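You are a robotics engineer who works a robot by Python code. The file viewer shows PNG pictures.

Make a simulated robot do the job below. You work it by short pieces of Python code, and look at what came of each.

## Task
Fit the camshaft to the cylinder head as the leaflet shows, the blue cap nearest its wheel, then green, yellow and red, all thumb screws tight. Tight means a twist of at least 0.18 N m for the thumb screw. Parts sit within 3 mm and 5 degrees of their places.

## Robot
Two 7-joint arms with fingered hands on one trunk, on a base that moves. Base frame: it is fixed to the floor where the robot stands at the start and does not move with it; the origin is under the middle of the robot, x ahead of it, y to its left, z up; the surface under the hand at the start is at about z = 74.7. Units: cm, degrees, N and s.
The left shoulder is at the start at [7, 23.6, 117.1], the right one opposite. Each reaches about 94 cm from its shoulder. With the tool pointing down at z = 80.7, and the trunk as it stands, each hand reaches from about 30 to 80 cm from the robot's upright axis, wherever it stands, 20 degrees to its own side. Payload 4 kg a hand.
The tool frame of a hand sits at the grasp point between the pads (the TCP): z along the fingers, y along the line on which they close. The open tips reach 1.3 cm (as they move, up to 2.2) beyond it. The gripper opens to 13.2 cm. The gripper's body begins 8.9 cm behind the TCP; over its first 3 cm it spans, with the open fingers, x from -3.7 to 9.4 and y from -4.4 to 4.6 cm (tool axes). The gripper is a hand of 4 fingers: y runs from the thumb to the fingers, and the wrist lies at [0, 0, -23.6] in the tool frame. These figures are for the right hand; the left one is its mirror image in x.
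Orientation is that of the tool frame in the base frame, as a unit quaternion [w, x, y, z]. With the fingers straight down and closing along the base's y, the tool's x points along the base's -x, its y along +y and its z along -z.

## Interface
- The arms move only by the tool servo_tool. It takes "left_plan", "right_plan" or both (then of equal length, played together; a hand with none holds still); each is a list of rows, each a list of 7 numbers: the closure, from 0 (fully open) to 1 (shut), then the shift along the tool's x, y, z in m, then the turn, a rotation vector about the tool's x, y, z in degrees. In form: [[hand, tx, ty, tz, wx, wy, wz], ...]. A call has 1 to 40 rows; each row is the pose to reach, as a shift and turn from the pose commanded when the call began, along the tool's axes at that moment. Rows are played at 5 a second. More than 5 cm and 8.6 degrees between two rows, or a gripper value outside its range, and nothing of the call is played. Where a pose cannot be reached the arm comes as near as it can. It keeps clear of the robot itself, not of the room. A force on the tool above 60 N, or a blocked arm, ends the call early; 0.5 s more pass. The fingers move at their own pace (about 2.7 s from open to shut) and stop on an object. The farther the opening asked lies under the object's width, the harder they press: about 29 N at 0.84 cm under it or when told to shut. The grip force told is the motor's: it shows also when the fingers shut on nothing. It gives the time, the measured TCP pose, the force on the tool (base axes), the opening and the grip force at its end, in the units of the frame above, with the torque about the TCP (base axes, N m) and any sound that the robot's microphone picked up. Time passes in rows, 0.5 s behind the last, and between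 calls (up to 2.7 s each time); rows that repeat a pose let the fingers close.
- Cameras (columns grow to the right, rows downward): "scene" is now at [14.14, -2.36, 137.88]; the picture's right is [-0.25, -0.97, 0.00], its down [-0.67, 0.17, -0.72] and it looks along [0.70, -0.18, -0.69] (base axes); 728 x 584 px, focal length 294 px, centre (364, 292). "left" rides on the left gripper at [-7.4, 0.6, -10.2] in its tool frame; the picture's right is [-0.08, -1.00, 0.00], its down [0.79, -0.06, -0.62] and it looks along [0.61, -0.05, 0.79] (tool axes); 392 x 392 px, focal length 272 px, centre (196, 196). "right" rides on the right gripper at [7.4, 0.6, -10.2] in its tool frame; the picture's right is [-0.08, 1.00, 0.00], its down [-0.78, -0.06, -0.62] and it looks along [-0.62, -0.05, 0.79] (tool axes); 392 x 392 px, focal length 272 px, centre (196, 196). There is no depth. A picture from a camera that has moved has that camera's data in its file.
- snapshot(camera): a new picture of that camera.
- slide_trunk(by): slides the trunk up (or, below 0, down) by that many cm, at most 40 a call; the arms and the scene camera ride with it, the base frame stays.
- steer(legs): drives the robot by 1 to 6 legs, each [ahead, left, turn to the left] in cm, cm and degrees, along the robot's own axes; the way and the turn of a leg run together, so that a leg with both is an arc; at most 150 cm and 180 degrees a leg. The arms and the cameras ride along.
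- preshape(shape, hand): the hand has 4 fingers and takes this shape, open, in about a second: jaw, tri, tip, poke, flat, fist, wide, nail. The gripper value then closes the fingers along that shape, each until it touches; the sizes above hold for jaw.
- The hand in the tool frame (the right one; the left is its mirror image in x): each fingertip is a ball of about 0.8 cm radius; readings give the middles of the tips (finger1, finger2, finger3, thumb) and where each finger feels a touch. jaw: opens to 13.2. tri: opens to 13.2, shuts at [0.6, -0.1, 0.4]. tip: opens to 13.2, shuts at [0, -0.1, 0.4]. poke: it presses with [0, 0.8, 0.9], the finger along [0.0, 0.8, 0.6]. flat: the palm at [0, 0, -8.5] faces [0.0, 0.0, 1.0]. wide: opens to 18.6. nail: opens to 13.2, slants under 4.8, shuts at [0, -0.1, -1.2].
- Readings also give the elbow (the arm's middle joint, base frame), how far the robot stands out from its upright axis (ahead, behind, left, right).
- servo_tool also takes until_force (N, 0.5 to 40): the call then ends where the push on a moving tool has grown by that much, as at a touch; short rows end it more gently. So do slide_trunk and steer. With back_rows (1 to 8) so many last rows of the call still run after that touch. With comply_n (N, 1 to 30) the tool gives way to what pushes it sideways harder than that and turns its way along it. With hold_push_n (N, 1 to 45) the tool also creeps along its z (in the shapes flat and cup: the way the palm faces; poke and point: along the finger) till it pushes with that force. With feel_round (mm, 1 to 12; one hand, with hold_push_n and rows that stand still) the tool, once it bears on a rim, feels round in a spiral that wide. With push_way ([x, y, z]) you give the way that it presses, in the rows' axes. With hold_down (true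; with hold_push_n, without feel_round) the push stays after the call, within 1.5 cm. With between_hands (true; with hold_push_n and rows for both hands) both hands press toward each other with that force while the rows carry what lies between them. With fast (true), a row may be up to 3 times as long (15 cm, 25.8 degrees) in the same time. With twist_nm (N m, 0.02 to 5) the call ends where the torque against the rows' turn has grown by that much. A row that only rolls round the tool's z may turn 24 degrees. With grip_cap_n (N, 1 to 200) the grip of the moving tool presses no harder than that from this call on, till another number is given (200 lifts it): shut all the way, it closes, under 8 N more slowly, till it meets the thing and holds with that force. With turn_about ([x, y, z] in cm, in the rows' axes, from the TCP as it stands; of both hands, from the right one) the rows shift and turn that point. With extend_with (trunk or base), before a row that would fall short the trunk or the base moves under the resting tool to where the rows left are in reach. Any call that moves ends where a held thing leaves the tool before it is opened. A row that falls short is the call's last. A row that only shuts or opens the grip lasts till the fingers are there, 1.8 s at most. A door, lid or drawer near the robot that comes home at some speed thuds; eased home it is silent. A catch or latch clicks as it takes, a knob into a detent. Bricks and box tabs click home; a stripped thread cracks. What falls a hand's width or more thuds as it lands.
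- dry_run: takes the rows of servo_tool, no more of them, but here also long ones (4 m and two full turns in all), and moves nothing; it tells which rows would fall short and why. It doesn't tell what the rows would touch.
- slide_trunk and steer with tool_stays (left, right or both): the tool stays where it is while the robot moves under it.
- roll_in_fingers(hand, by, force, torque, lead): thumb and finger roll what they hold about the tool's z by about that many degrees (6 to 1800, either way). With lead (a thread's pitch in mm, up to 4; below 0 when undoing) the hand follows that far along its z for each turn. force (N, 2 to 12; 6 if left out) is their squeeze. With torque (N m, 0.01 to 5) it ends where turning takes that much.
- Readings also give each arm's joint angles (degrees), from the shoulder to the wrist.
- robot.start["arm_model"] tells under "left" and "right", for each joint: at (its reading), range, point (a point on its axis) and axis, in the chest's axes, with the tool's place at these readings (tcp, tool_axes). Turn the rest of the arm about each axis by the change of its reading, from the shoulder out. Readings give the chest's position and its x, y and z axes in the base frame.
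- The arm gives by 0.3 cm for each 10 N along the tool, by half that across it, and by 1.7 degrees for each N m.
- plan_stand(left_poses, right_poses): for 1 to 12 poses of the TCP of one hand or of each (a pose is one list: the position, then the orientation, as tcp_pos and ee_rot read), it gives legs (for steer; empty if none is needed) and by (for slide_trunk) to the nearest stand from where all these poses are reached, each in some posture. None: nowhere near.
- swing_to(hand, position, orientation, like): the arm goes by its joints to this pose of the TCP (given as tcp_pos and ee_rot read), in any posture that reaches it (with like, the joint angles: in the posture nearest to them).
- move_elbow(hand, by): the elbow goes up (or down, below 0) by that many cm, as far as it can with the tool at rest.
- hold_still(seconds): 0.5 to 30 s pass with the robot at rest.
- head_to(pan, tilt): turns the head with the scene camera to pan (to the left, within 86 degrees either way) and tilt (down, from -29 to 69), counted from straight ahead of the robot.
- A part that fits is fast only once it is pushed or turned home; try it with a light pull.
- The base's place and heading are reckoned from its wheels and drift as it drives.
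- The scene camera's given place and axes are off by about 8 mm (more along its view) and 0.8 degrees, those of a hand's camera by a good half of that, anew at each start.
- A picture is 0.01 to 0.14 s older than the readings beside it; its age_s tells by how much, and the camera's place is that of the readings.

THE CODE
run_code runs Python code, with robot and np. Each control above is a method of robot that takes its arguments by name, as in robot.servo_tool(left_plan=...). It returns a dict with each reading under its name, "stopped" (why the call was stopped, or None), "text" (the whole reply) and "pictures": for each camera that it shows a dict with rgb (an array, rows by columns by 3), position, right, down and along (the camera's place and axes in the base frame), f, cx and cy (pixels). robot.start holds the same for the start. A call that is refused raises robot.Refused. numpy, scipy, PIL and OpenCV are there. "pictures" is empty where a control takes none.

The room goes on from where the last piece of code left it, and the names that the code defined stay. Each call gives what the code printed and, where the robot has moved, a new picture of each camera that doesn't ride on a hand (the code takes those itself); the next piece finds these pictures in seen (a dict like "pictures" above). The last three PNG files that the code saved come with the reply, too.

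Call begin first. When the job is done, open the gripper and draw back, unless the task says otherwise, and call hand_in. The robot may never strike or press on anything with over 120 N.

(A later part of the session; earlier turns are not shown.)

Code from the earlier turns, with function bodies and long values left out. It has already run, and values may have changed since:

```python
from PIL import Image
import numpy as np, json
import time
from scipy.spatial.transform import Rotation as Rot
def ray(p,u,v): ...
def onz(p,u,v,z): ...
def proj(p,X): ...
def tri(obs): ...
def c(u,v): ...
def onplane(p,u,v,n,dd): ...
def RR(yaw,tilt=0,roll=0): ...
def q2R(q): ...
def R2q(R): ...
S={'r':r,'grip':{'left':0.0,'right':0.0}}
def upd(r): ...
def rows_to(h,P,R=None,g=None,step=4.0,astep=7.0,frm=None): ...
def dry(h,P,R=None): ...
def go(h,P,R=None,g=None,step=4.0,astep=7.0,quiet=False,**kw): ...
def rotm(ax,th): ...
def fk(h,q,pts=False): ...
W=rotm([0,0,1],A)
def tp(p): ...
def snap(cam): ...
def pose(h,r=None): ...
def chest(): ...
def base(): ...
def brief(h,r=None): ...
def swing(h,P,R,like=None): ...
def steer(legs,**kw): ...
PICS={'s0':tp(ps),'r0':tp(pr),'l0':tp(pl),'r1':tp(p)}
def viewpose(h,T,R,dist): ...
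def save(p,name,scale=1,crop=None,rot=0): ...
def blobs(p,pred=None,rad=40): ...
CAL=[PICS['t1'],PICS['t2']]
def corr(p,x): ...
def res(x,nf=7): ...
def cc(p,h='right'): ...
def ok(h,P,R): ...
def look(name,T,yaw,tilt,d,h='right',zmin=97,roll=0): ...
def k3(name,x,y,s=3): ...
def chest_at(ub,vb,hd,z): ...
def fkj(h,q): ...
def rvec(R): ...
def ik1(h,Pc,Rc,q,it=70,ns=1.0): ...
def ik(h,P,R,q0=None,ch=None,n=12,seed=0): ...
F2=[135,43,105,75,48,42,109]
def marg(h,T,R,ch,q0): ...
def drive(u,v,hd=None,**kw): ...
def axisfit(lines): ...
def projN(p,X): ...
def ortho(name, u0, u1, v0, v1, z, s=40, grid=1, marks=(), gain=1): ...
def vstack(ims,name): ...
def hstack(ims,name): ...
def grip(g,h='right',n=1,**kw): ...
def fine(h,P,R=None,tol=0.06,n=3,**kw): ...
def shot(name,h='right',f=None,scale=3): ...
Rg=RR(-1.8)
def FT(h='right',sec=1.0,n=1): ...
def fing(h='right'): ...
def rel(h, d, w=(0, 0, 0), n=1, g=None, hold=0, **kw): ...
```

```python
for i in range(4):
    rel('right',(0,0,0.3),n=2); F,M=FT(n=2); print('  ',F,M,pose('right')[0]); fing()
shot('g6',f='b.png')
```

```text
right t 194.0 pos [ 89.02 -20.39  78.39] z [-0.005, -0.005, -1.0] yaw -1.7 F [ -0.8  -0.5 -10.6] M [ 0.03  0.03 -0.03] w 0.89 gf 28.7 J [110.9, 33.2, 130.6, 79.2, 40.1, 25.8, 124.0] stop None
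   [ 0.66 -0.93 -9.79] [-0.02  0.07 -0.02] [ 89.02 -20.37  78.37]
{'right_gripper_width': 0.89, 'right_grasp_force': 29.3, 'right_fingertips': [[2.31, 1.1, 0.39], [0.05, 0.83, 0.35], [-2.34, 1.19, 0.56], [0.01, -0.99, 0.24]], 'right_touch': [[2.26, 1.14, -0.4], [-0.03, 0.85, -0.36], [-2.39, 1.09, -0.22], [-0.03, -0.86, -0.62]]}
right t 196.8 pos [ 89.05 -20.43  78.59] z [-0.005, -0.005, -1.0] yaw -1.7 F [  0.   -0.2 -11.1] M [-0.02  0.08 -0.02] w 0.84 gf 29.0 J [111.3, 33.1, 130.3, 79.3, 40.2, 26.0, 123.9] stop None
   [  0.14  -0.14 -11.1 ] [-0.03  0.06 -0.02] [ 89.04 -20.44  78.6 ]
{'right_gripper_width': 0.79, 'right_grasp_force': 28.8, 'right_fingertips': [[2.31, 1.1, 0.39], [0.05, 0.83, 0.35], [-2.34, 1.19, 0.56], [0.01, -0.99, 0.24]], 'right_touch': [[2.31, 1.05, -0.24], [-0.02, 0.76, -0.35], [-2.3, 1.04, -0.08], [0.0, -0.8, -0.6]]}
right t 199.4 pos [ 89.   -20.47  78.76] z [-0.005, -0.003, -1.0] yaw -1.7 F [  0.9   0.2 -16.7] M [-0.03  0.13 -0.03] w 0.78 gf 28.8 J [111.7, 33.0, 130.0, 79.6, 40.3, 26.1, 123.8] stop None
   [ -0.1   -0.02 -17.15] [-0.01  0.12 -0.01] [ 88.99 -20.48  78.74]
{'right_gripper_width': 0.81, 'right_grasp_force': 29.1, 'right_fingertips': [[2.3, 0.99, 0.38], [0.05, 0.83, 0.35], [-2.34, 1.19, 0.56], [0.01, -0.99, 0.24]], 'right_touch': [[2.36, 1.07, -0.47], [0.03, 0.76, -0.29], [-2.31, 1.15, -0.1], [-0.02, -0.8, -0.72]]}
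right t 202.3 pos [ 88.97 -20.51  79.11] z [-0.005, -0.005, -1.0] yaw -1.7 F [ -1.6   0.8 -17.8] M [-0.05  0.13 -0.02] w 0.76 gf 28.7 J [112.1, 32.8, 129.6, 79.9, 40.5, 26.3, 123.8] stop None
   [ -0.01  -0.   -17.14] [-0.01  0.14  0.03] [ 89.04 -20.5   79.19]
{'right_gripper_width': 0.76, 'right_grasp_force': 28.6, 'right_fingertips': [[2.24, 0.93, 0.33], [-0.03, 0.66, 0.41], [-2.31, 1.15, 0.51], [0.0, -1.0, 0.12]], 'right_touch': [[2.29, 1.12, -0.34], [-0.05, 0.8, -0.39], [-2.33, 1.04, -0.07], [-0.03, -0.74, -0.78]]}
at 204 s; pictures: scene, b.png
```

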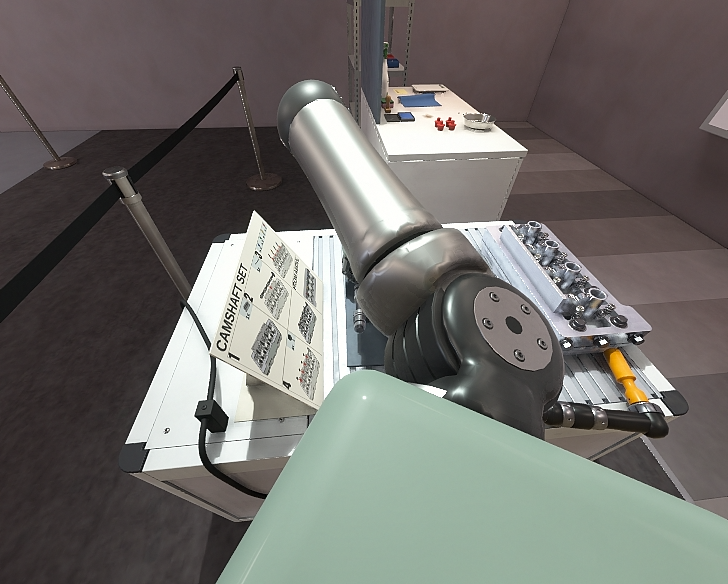

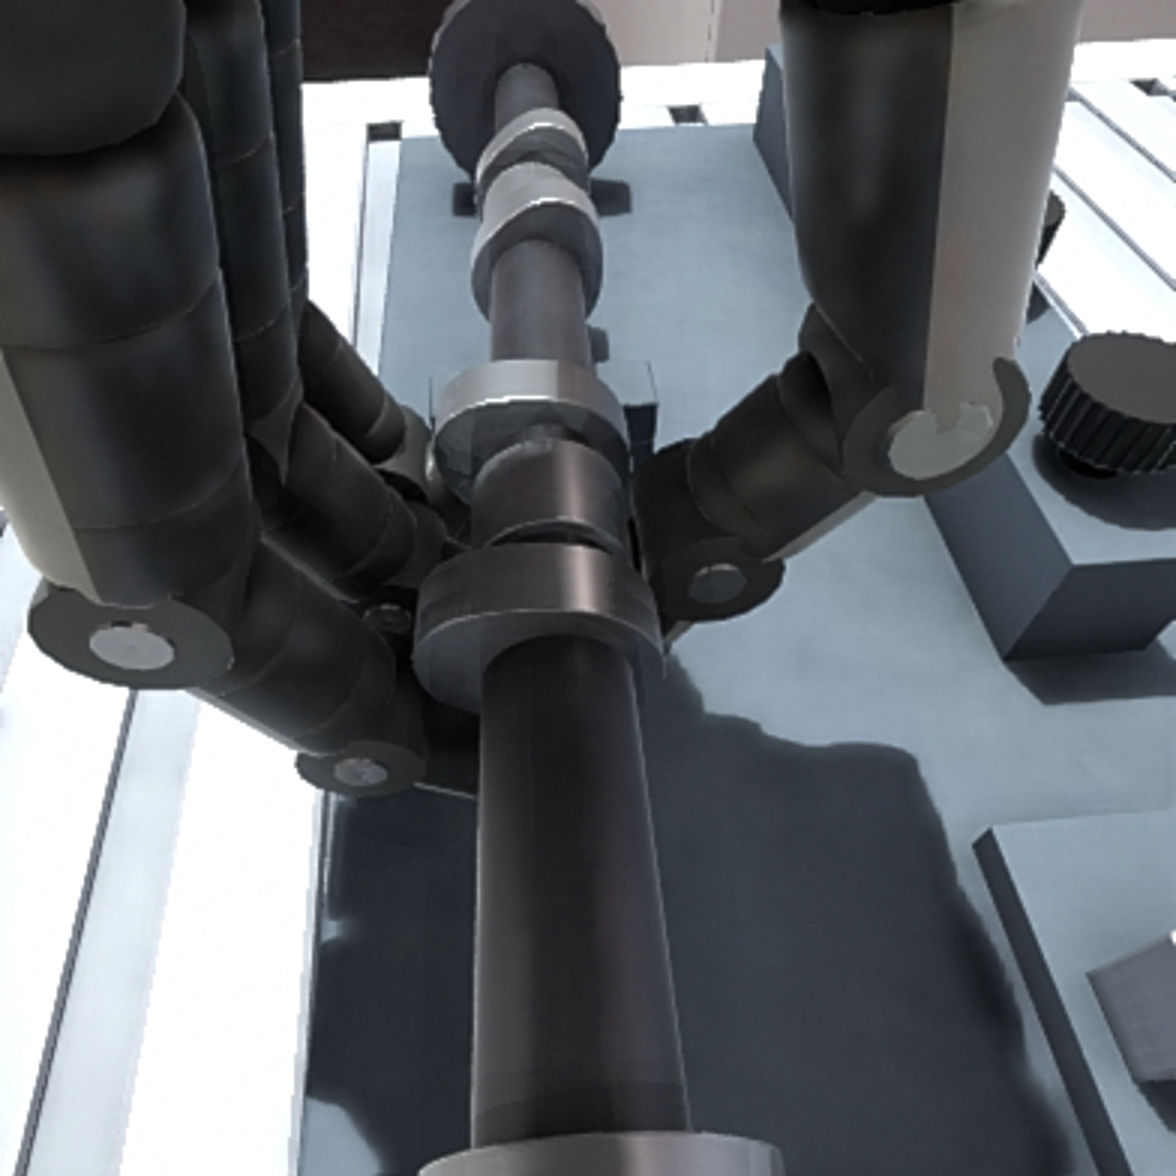

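```python
print(FT(sec=5,n=2)); fing(); brief('right')
shot('g7')
def arr(n): return np.asarray(PICS[n]['rgb'])[::-1,::-1].astype(np.uint8)
def big(n,s=2,crop=None):
    im=Image.fromarray(arr(n))
    if crop: im=im.crop(crop)
    return im.resize((im.width*s,im.height*s),Image.BICUBIC)
hstack([big(n,3,(120,0,250,392)) for n in ('g0','g5','g6','g7')],'a.png')
```

```text
(array([  0.07,  -0.03, -17.19]), array([-0.  ,  0.11,  0.01]))
{'right_gripper_width': 0.74, 'right_grasp_force': 29.2, 'right_fingertips': [[2.24, 0.93, 0.33], [0.09, 0.71, 0.35], [-2.34, 1.09, 0.39], [0.0, -1.0, 0.12]], 'right_touch': [[2.27, 1.09, -0.51], [0.0, 0.77, -0.4], [-2.28, 1.0, -0.16], [0.03, -0.8, -0.73]]}
right t 214.3 pos [ 89.04 -20.5   79.19] z [-0.005, -0.005, -1.0] yaw -1.7 F [ -1.   -1.4 -17. ] M [0.01 0.11 0.02] w 0.74 gf 29.2 J [112.1, 32.9, 129.7, 79.7, 40.5, 26.5, 123.9] stop None
at 214 s; pictures: scene, a.png
```

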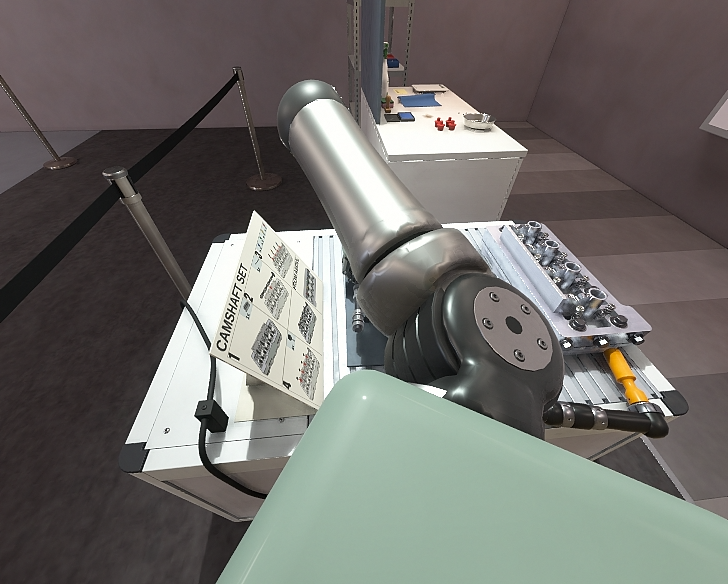

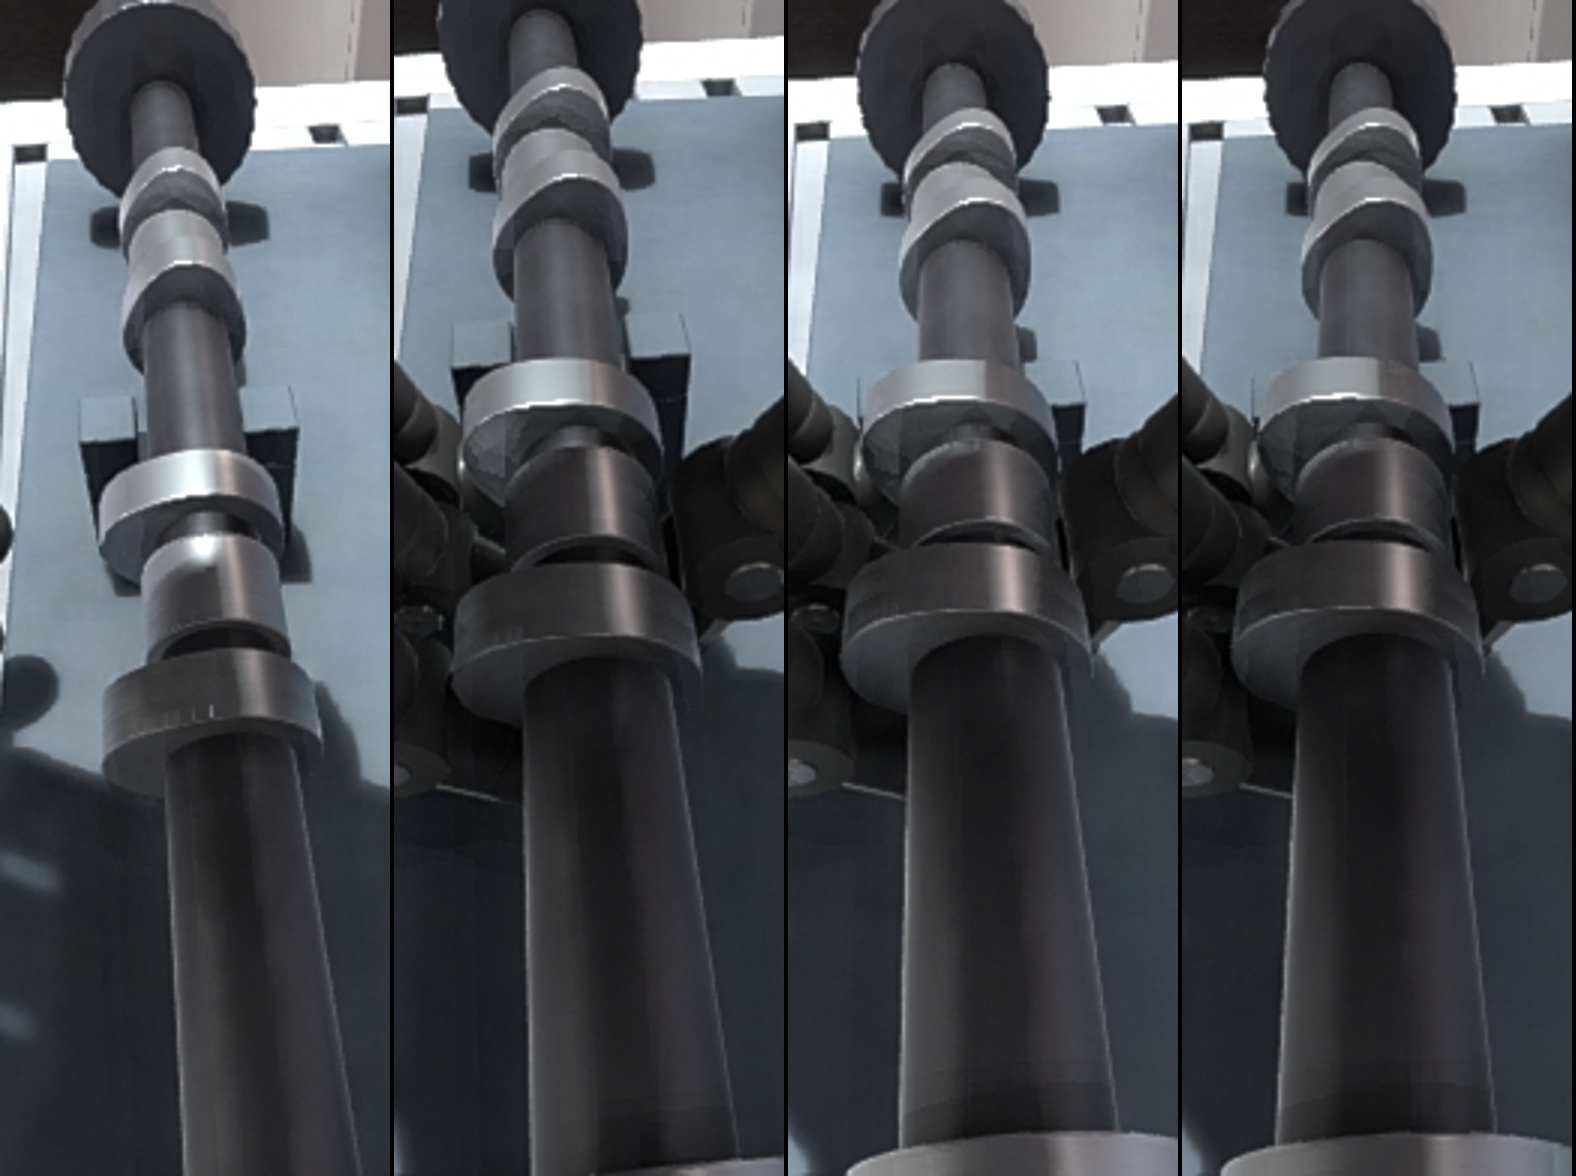

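```python
for i in range(5):
    r=rel('right',(0,0,-0.3),n=2)
    F,M=FT(sec=0.5); print(F)
    if F[2]>-6: break
for g in (0.95,0.9,0.85,0.75,0.62):
    grip(g,n=2)
print(FT()); brief('right'); shot('g8',f='a.png',scale=2)
go('right',(88,-21,96),step=2.5)
for dv in (-40,-45):
    print(dv,[marg('right',T,RR(0),chest_at(11,dv,60,117),F2)[0] for T in [(89.3,-20.5,78),(89.3,-20.5,97),(87.3,-72.3,97),(87.3,-72.3,90),(97,-72.3,91),(97,-74.5,94),(70,-30,79),(64.6,-30,79)]])
```

```text
right t 215.1 pos [ 88.92 -20.35  78.97] z [-0.005, -0.005, -1.0] yaw -1.7 F [  0.3  -0.2 -17. ] M [-0.    0.07  0.01] w 0.73 gf 28.5 J [111.7, 32.9, 130.0, 79.7, 40.3, 26.1, 123.8] stop None
[ -0.16  -0.15 -16.82]
right t 216.3 pos [ 89.04 -20.48  78.64] z [-0.003, -0.006, -1.0] yaw -1.7 F [ -0.2   0.9 -17.1] M [-0.    0.03 -0.02] w 0.74 gf 28.7 J [111.3, 33.0, 130.2, 79.7, 40.1, 25.7, 123.8] stop None
[ -0.14   0.28 -16.37]
right t 217.7 pos [ 88.71 -20.53  78.97] z [-0.003, -0.006, -1.0] yaw -1.7 F [  0.1  -0.2 -18. ] M [-0.01  0.03  0.  ] w 0.75 gf 29.2 J [111.7, 32.9, 130.0, 80.0, 40.2, 25.8, 123.7] stop None
[ -0.29   0.28 -16.96]
right t 219.2 pos [ 88.95 -20.46  78.37] z [-0.001, -0.006, -1.0] yaw -1.7 F [ -0.6   0.8 -16. ] M [-0.08 -0.02  0.  ] w 0.86 gf 28.7 J [111.3, 32.9, 130.2, 79.9, 40.0, 25.5, 123.7] stop None
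[  0.25  -0.17 -16.71]
right t 220.6 pos [ 88.79 -20.51  78.3 ] z [0.001, -0.006, -1.0] yaw -1.7 F [  0.7  -0.2 -16.2] M [-0.06 -0.05  0.02] w 0.87 gf 29.6 J [111.0, 33.0, 130.4, 79.9, 39.9, 25.2, 123.7] stop None
[  0.09   0.19 -16.41]
(array([ 0.03,  0.07, -0.1 ]), array([-0.01,  0.  ,  0.01]))
right t 227.8 pos [ 88.92 -20.36  78.29] z [-0.001, -0.004, -1.0] yaw -1.7 F [ 0.1  0.2 -0.3] M [-0.01  0.    0.01] w 4.87 gf 0.1 J [110.7, 33.4, 130.8, 79.0, 40.0, 25.7, 123.9] stop None
right t 230.0 pos [ 88.1  -20.89  95.98] z [-0.001, -0.004, -1.0] yaw -1.7 F [-0.1 -0.4 -0.1] M [-0.06 -0.   -0.01] w 4.88 gf 0.0 J [131.9, 23.6, 114.4, 88.1, 46.7, 39.0, 123.1] stop None
-40 [10, 11, 20, 27, 15, 5, 19, 13]
-45 [4, 4, 25, 29, 25, 16, 15, 9]
at 230 s; pictures: scene, a.png
```

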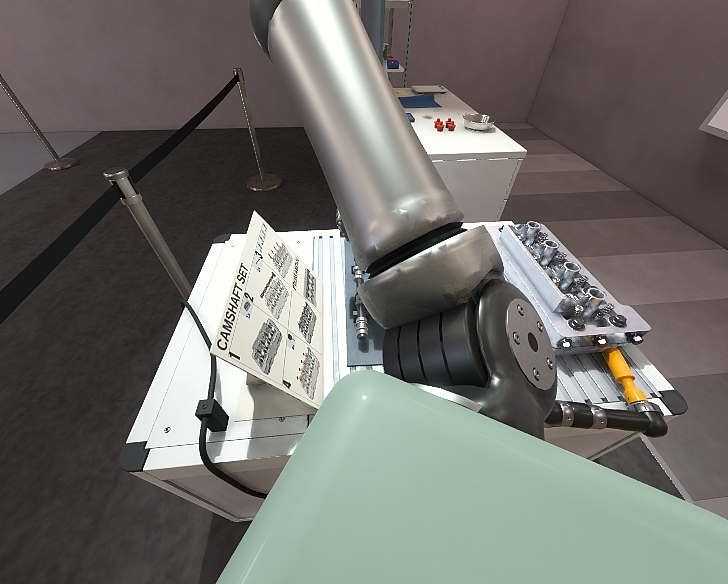

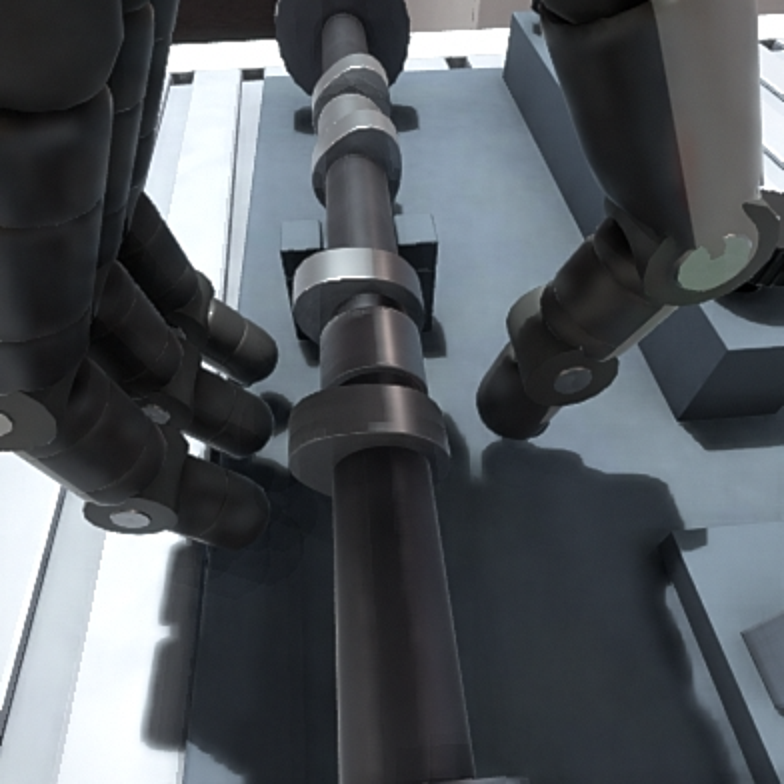

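```python
upd(robot.head_to(pan=-65,tilt=45)); PICS['s1']=snap('scene')
print(tri([(PICS['s0'],399,131),(PICS['s1'],526,151)]))
print(tri([(PICS['s0'],353,112),(PICS['s1'],478,119)]))
print('corner L', onz(PICS['s0'],281,152,78),onz(PICS['s0'],399,131,78))
print('stanchion',onz(PICS['s1'],265,183,0),onz(PICS['s1'],62,165,0))
print('table corners',[onz(PICS['s1'],*uv,74.7) for uv in [(215,236),(120,460),(688,408)]])
print('walls',[onz(PICS['s1'],*uv,0) for uv in [(100,133),(528,123),(727,220)]])
save(PICS['s1'],'a.png',2)
```

```text
(array([120.67, -80.28, 103.24]), [array([-0.5, -0.6]), array([0.5, 0.7])])
(array([140.43, -69.62, 107.61]), [array([-0.8, -1.5]), array([0.4, 1.8])])
corner L [196.   -50.01  78.  ] [ 197.75 -134.18   78.  ]
stanchion [333.65  62.45   0.  ] [401.28 307.6    0.  ]
table corners [array([122.13,  32.56,  74.7 ]), array([43.74, 30.3 , 74.7 ]), array([ 43.89, -91.94,  74.7 ])]
walls [array([518.93, 326.23,   0.  ]), array([ 517.02, -320.86,    0.  ]), array([ 224.67, -360.72,    0.  ])]
at 231 s; pictures: scene, a.png
```

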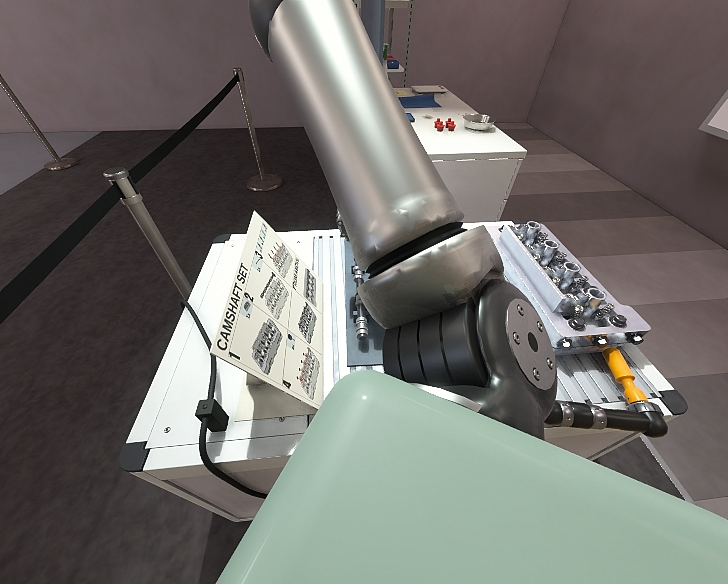

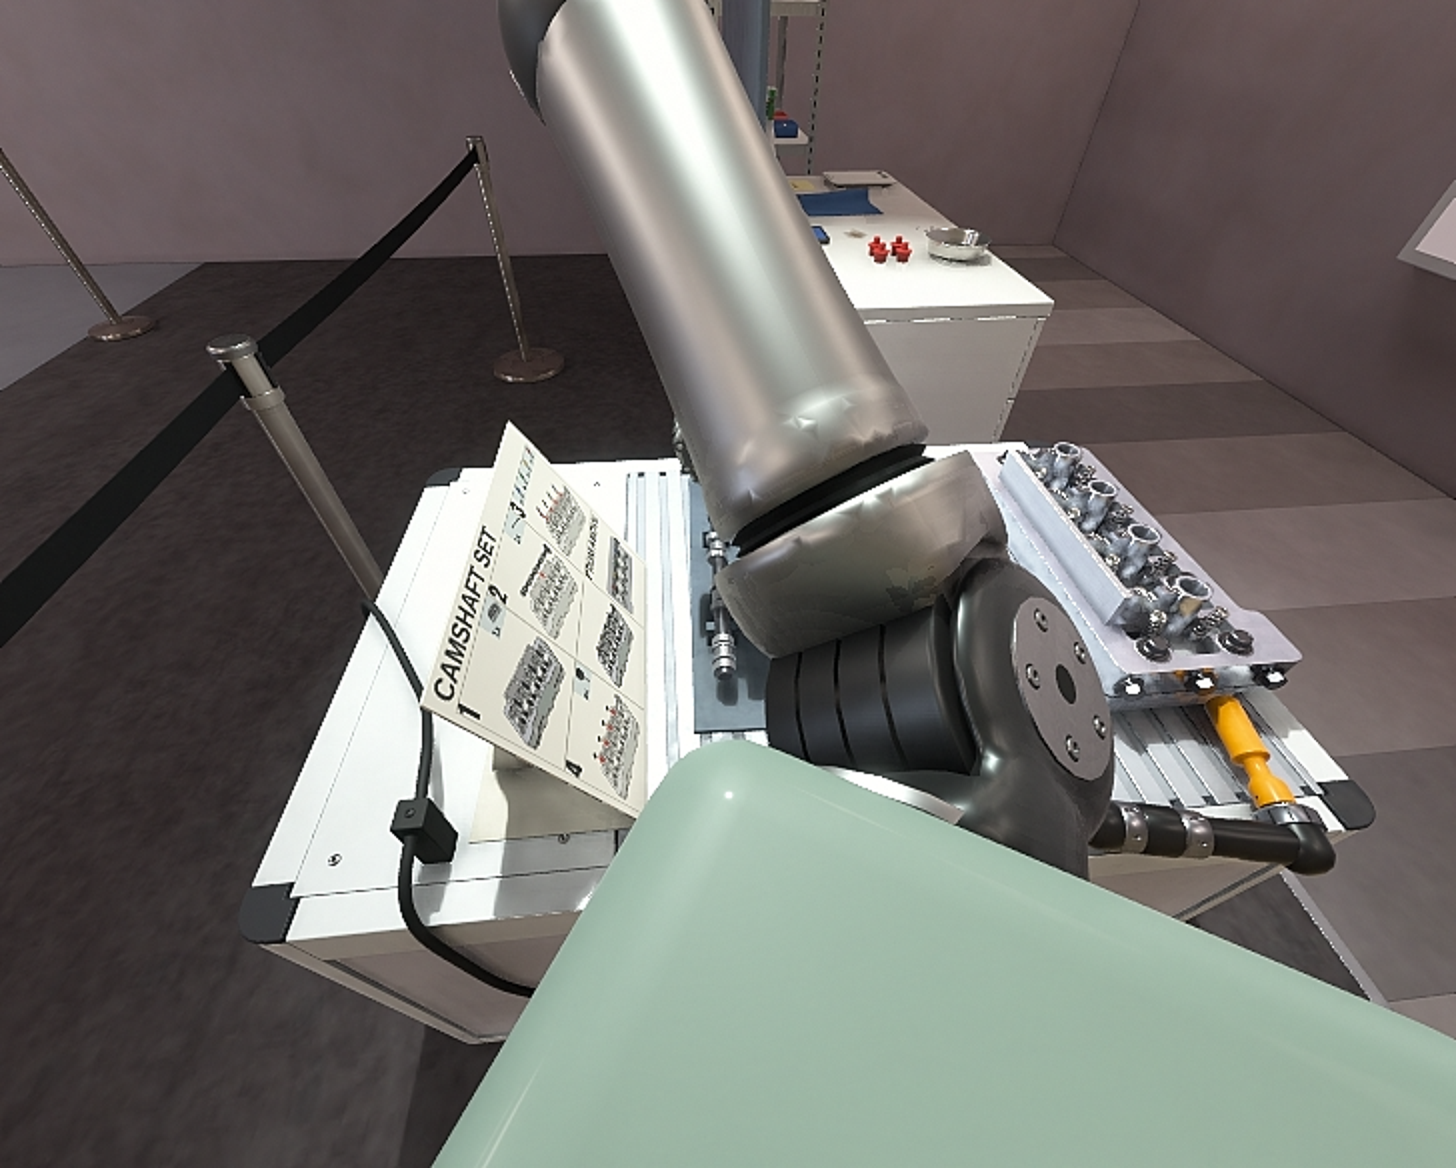

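```python
upd(robot.slide_trunk(by=12))
go('right',(98,-45,118),RR(-10,22),step=3); shot('back1',f='a.png',scale=2)
go('right',(92,-68,118),RR(-35,22),step=3); shot('back2',f='b.png',scale=2)
```

```text
right t 236.1 pos [ 97.98 -45.16 117.84] z [0.37, -0.06, -0.927] yaw -9.7 F [-0.5  0.3 -0.2] M [ 0.04 -0.01 -0.02] w 4.88 gf 0.0 J [147.1, 39.3, 89.3, 75.2, 45.9, 29.6, 112.3] stop None
right t 238.3 pos [ 91.94 -67.94 118.14] z [0.302, -0.214, -0.929] yaw -35.1 F [-0.3  0.5 -0.7] M [ 0.01 -0.02  0.02] w 4.88 gf 0.1 J [164.4, 57.8, 58.3, 55.0, 55.3, 32.7, 131.4] stop None
at 238 s; pictures: scene, a.png, b.png
```

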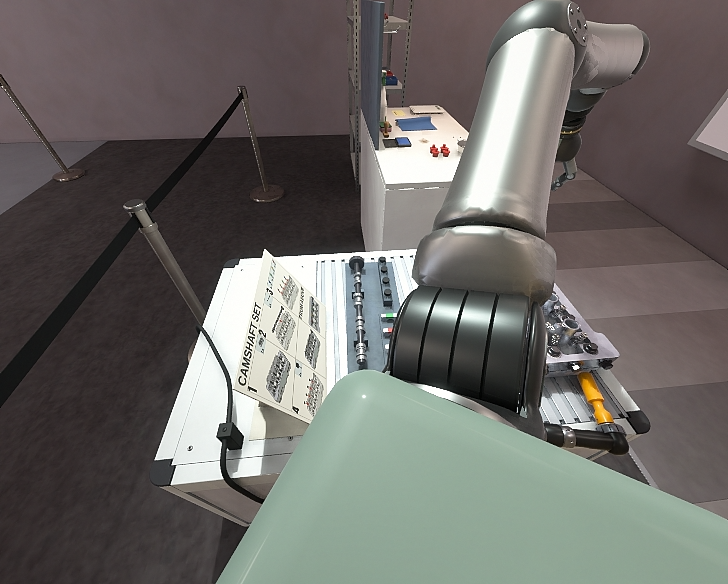

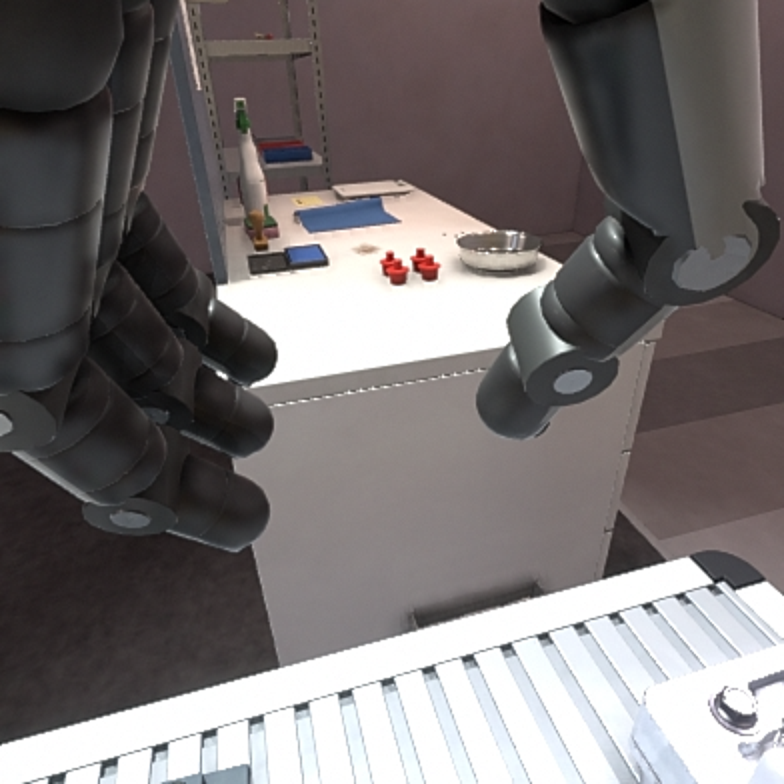

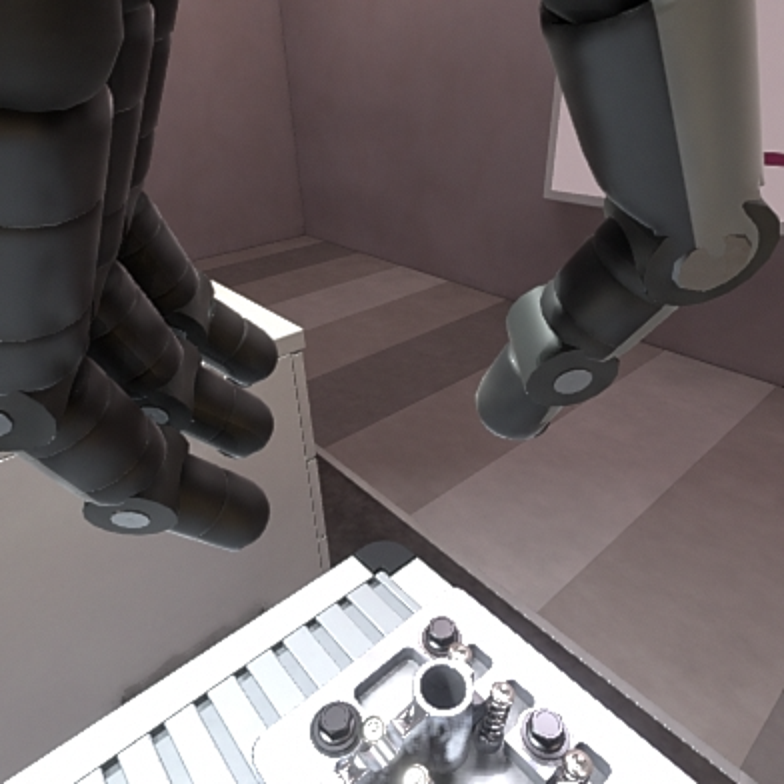

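```python
print(tri([k3('back1',625,452,2),k3('back2',312,460,2)]))
print(tri([k3('back1',609,530,2),k3('back2',321,540,2)]))
print(tri([k3('back2',303,328,2),(PICS['s1'],526,151),(PICS['s0'],399,131)]))
print(tri([k3('back1',499,243,2),(PICS['s1'],478,119),(PICS['s0'],353,112)]))
print(tri([k3('back1',398,272,2),(PICS['s1'],440,127.5)]))
print(tri([k3('back1',738,690,2),k3('back2',337,712,2)]))
print(tri([k3('back1',690,557,2),k3('back2',355,555,2)]))
```

```text
(array([147.14, -95.27,  70.61]), [array([0.1, 1. ]), array([-0.3, -0.9])])
(array([145.11, -93.67,  55.53]), [array([0. , 0.2]), array([-0.1, -0.2])])
(array([140.21, -93.24,  96.7 ]), [array([-1. , -1.6]), array([ 2. , -1.2]), array([-1.6,  0.2])])
(array([147.51, -72.47, 106.04]), [array([-3.9, -1.6]), array([-0.1,  0.7]), array([-2.2, -1.6])])
(array([165.54, -63.54,  98.48]), [array([-0.2, -0.3]), array([-0.1, -0.3])])
(array([103.92, -71.68,  84.79]), [array([0. , 0.1]), array([-0. , -0.1])])
(array([123.52, -86.87,  73.8 ]), [array([0.3, 1.4]), array([-0.4, -1.3])])
at 238 s; pictures: none, as the robot has not moved
```

```python
go('right',(88,-45,112),RR(0,0),step=3)
def RT(yaw,tilt):  # tilt the fingers toward +u, whatever the yaw
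    return Rot.from_euler('y',-tilt,degrees=True).as_matrix()@RR(yaw)
F1L=S['r']['left_joint angles']
def segd(a,b,c_,d):
    t=np.linspace(0,1,12)[:,None]; P=a+(b-a)*t; Q=c_+(d-c_)*t
    return np.min(np.linalg.norm(P[:,None]-Q[None],axis=2))
def links(h,q,ch):
    T,R,J,P=fkj(h,np.array(q,float)); cp,cR=ch; f=lambda x:cR@x+cp
    return [f(P[1]),f(P[3]),f(P[4]),f(P[5]),f(T)]
def clear(ql,qr,ch):
    a=links('left',ql,ch); b=links('right',qr,ch)
    return min(segd(a[i],a[i+1],b[j],b[j+1]) for i in range(4) for j in range(1,4))
t0=time.time(); out=[]
for hd in (25,32,40):
  for dv in (8,14,20,26):
    for cz in (108,116):
      ch=chest_at(13,0,hd,cz)
      L={t:marg('left',(68.7,dv,78.3),RT(0,t),ch,[110,0,-98,80,-70,30,-70]) for t in (0,15,30)}
      Rr={t:marg('right',(104.3,dv,78.3),RT(0,t),ch,[120,30,125,50,45,40,130]) for t in (30,40,50)}
      print(hd,dv,cz,'L',[L[t][0] for t in L],'R',[Rr[t][0] for t in Rr],'clr %.0f'%clear(L[15][1],Rr[40][1],ch),L[15][1].round(),Rr[40][1].round())
print(time.time()-t0)
```

```text
right t 240.5 pos [ 88.09 -44.85 112.  ] z [0.001, -0.006, -1.0] yaw -0.1 F [0.6 0.2 0.5] M [-0.01 -0.03  0.01] w 4.88 gf 0.0 J [136.1, 44.7, 84.7, 73.6, 69.0, 37.8, 112.9] stop None
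25 8 108 L [-1, 10, 17] R [7, 7, 2] clr 5 [ 106.  -12. -111.   77.  -64.    7. -114.] [ 97. -15. 131.  47.  23.  17. 151.]
25 8 116 L [-1, 10, 17] R [-1, 11, 5] clr 7 [  94.  -13. -110.   71.  -63.   -3. -119.] [ 87. -12. 132.  37.  17.  17. 152.]
25 14 108 L [6, 18, 24] R [-1, 9, 1] clr 11 [ 106.   -4. -112.   81.  -62.    6. -118.] [ 92. -13. 134.  31.  20.  28. 154.]
25 14 116 L [5, 18, 25] R [-1, -1, 6] clr 13 [  95.   -5. -112.   77.  -61.   -3. -122.] [ 78.  -6. 147.  10.   3.  36. 138.]
25 20 108 L [13, 22, 26] R [-1, -1, 6] clr 15 [ 106.    3. -113.   84.  -61.    6. -123.] [ 82.  -7. 147.   2.   2.  47. 137.]
25 20 116 L [12, 24, 31] R [-1, -1, -1] clr 15 [  96.    3. -113.   80.  -59.   -2. -127.] [ 75.  -8. 146.   2.   0.  42. 139.]
25 26 108 L [19, 23, 28] R [-1, -1, -1] clr 16 [ 106.   10. -114.   84.  -60.    6. -129.] [ 81. -12. 146.   2.   0.  49. 139.]
25 26 116 L [18, 26, 34] R [-1, -1, -1] clr 16 [  96.   10. -114.   80.  -58.   -1. -133.] [ 75. -12. 144.   2.  -0.  43. 143.]
32 8 108 L [-1, 1, 9] R [16, 10, 5] clr 3 [ 105.  -21. -110.   68.  -64.   10. -120.] [100. -12. 130.  59.  23.  10. 149.]
32 8 116 L [-1, 0, 9] R [14, 13, 8] clr 5 [  92.  -22. -110.   62.  -64.   -1. -126.] [ 91. -10. 131.  52.  18.   9. 151.]
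32 14 108 L [-1, 9, 17] R [8, 10, 4] clr 7 [ 106.  -14. -111.   73.  -62.    9. -123.] [ 98. -13. 132.  49.  20.  19. 152.]
32 14 116 L [-1, 8, 17] R [-1, 13, 7] clr 9 [  94.  -14. -112.   68.  -61.    0. -128.] [ 88.  -9. 133.  39.  15.  18. 154.]
32 20 108 L [0, 16, 25] R [-1, 11, 5] clr 12 [ 106.   -6. -113.   75.  -60.   10. -127.] [ 92. -10. 136.  30.  17.  31. 154.]
32 20 116 L [-1, 15, 25] R [-1, -1, 10] clr 14 [  95.   -7. -113.   71.  -59.    1. -131.] [ 78.  -2. 147.   9.   1.  38. 141.]
32 26 108 L [6, 22, 31] R [-1, -1, -1] clr 16 [ 106.   -0. -115.   76.  -59.   11. -132.] [ 82.  -4. 147.   2.   1.  49. 140.]
32 26 116 L [4, 21, 32] R [-1, -1, -1] clr 16 [  96.   -1. -115.   72.  -56.    3. -136.] [ 75.  -4. 146.   2.  -0.  43. 143.]
40 8 108 L [-1, -1, 0] R [20, 15, 11] clr 6 [ 102.  -23. -106.   58.  -66.   10. -128.] [102.  -7. 127.  69.  24.   4. 147.]
40 8 116 L [-1, -1, 1] R [17, 17, 13] clr 10 [  88.  -23. -105.   51.  -67.   -3. -136.] [ 93.  -5. 130.  63.  19.   1. 150.]
40 14 108 L [-1, -1, 8] R [15, 14, 9] clr 5 [ 104.  -23. -111.   62.  -62.   13. -129.] [101.  -9. 130.  62.  21.  11. 150.]
40 14 116 L [-1, -1, 8] R [13, 15, 12] clr 8 [  91.  -23. -110.   56.  -62.    2. -136.] [ 92.  -6. 132.  54.  16.   9. 153.]
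40 20 108 L [-1, 4, 15] R [8, 14, 8] clr 8 [ 105.  -18. -114.   65.  -59.   14. -132.] [ 98.  -8. 133.  50.  18.  20. 153.]
40 20 116 L [-1, 3, 15] R [1, 12, 12] clr 10 [  94.  -19. -114.   60.  -58.    6. -137.] [ 88.  -5. 134.  41.  14.  20. 155.]
40 26 108 L [-1, 10, 22] R [-1, 10, 10] clr 13 [ 105.  -13. -116.   65.  -57.   16. -137.] [ 92.  -5. 137.  30.  15.  33. 155.]
40 26 116 L [-1, 9, 21] R [-1, -1, 11] clr 16 [  95.  -14. -117.   60.  -55.    9. -141.] [ 77.   3. 147.   7.   1.  41. 144.]
4.95333456993103
at 241 s; pictures: scene
```

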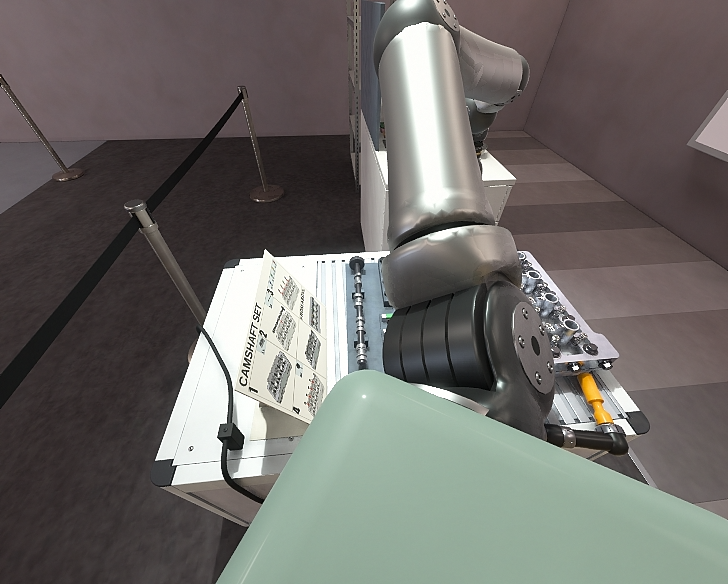

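```python
t0=time.time()
seedsR={'F1':[105,10,-125,55,-55,25,40],'F3':[-40,130,20,55,-50,25,60]}
for hd in (30,36,42):
  for dv in (12,17,22):
    for cz in (110,):
      ch=chest_at(13.5,0,hd,cz)
      L={t:marg('left',(68.7,dv,78.3),RT(0,t),ch,[110,0,-98,80,-70,30,-110]) for t in (15,25,35)}
      for nm,sd in seedsR.items():
        Rr={t:marg('right',(104.3,dv,78.3),RT(0,t),ch,sd) for t in (30,40,50)}
        print(hd,dv,cz,nm,'L',[L[t][0] for t in L],'R',[Rr[t][0] for t in Rr],'clr',[round(clear(L[25][1],Rr[t][1],ch)) for t in Rr],L[25][1].round(),Rr[40][1].round())
print(time.time()-t0)
```

```text
30 12 110 F1 L [10, 15, 19] R [-1, 31, 39] clr [13, 20, 21] [ 100.   -7. -107.   85.  -61.  -11. -117.] [ 86.  20. -98.  37. -53. -24.  42.]
30 12 110 F3 L [10, 15, 19] R [-1, -1, -1] clr [33, 31, 29] [ 100.   -7. -107.   85.  -61.  -11. -117.] [-66. 147.  41.  57. -43.  -5.  77.]
30 17 110 F1 L [16, 22, 27] R [-1, 6, 36] clr [14, 16, 20] [ 100.   -0. -108.   88.  -59.  -11. -121.] [ 82.   5. -81.   9. -46. -28.  21.]
30 17 110 F3 L [16, 22, 27] R [-1, -1, -1] clr [38, 36, 33] [ 100.   -0. -108.   88.  -59.  -11. -121.] [-66. 147.  44.  53. -45.  -5.  78.]
30 22 110 F1 L [22, 26, 31] R [-1, -1, 18] clr [15, 13, 18] [ 100.    6. -109.   90.  -57.  -10. -126.] [  89.   -8. -147.   12.  -28.   39.  103.]
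30 22 110 F3 L [22, 26, 31] R [-1, -1, -1] clr [42, 40, 38] [ 100.    6. -109.   90.  -57.  -10. -126.] [-66. 147.  46.  51. -48.  -6.  80.]
36 12 110 F1 L [2, 8, 13] R [23, 29, 37] clr [19, 23, 22] [  99.  -14. -106.   79.  -61.  -10. -122.] [ 86.  33. -97.  49. -55. -27.  47.]
36 12 110 F3 L [2, 8, 13] R [-1, -1, -1] clr [29, 27, 26] [  99.  -14. -106.   79.  -61.  -10. -122.] [-66. 147.  34.  60. -41.  -4.  79.]
36 17 110 F1 L [8, 15, 20] R [-1, 29, 37] clr [15, 21, 21] [  99.   -8. -108.   82.  -58.   -9. -125.] [ 86.  23. -98.  36. -54. -25.  45.]
36 17 110 F3 L [8, 15, 20] R [-1, -1, -1] clr [33, 31, 29] [  99.   -8. -108.   82.  -58.   -9. -125.] [-66. 147.  38.  55. -44.  -4.  80.]
36 22 110 F1 L [13, 20, 26] R [-1, 11, 33] clr [15, 19, 20] [ 100.   -2. -109.   83.  -56.   -7. -130.] [ 80.  10. -71.  13. -44. -38.  16.]
36 22 110 F3 L [13, 20, 26] R [-1, -1, -1] clr [38, 36, 34] [ 100.   -2. -109.   83.  -56.   -7. -130.] [-66. 147.  41.  49. -46.  -2.  81.]
42 12 110 F1 L [-1, 1, 7] R [21, 27, 36] clr [23, 24, 22] [  98.  -21. -105.   73.  -60.   -8. -127.] [ 86.  45. -97.  59. -56. -30.  51.]
42 12 110 F3 L [-1, 1, 7] R [-1, -1, -1] clr [25, 24, 22] [  98.  -21. -105.   73.  -60.   -8. -127.] [-66. 147.  26.  65. -39.  -4.  83.]
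42 17 110 F1 L [-1, 7, 13] R [22, 27, 35] clr [20, 23, 22] [  99.  -15. -107.   75.  -57.   -6. -130.] [ 86.  36. -98.  49. -56. -28.  50.]
42 17 110 F3 L [-1, 7, 13] R [-1, -1, -1] clr [29, 27, 26] [  99.  -15. -107.   75.  -57.   -6. -130.] [-66. 147.  31.  59. -42.  -3.  83.]
42 22 110 F1 L [4, 13, 19] R [-1, 28, 35] clr [15, 22, 22] [  99.  -10. -109.   77.  -55.   -4. -133.] [ 86.  24. -98.  33. -55. -25.  47.]
42 22 110 F3 L [4, 13, 19] R [-1, -1, -1] clr [33, 31, 29] [  99.  -10. -109.   77.  -55.   -4. -133.] [-66. 147.  35.  53. -45.  -1.  84.]
3.0251593589782715
at 241 s; pictures: none, as the robot has not moved
```

```python
for i,p in enumerate(CAL): PICS['cal%d'%i]=p
hstack([big('cal0',2),big('cal8',2)],'a.png')
hstack([big('cal2',2),big('cal4',2)],'b.png')
vstack([ortho('cal0',60,80,-24,-16,79.5,60),ortho('cal4',60,80,-24,-16,79.5,60),ortho('cal2',60,80,-24,-16,79.5,60)],'c.png')
```

```text
at 241 s; pictures: a.png, b.png, c.png
```

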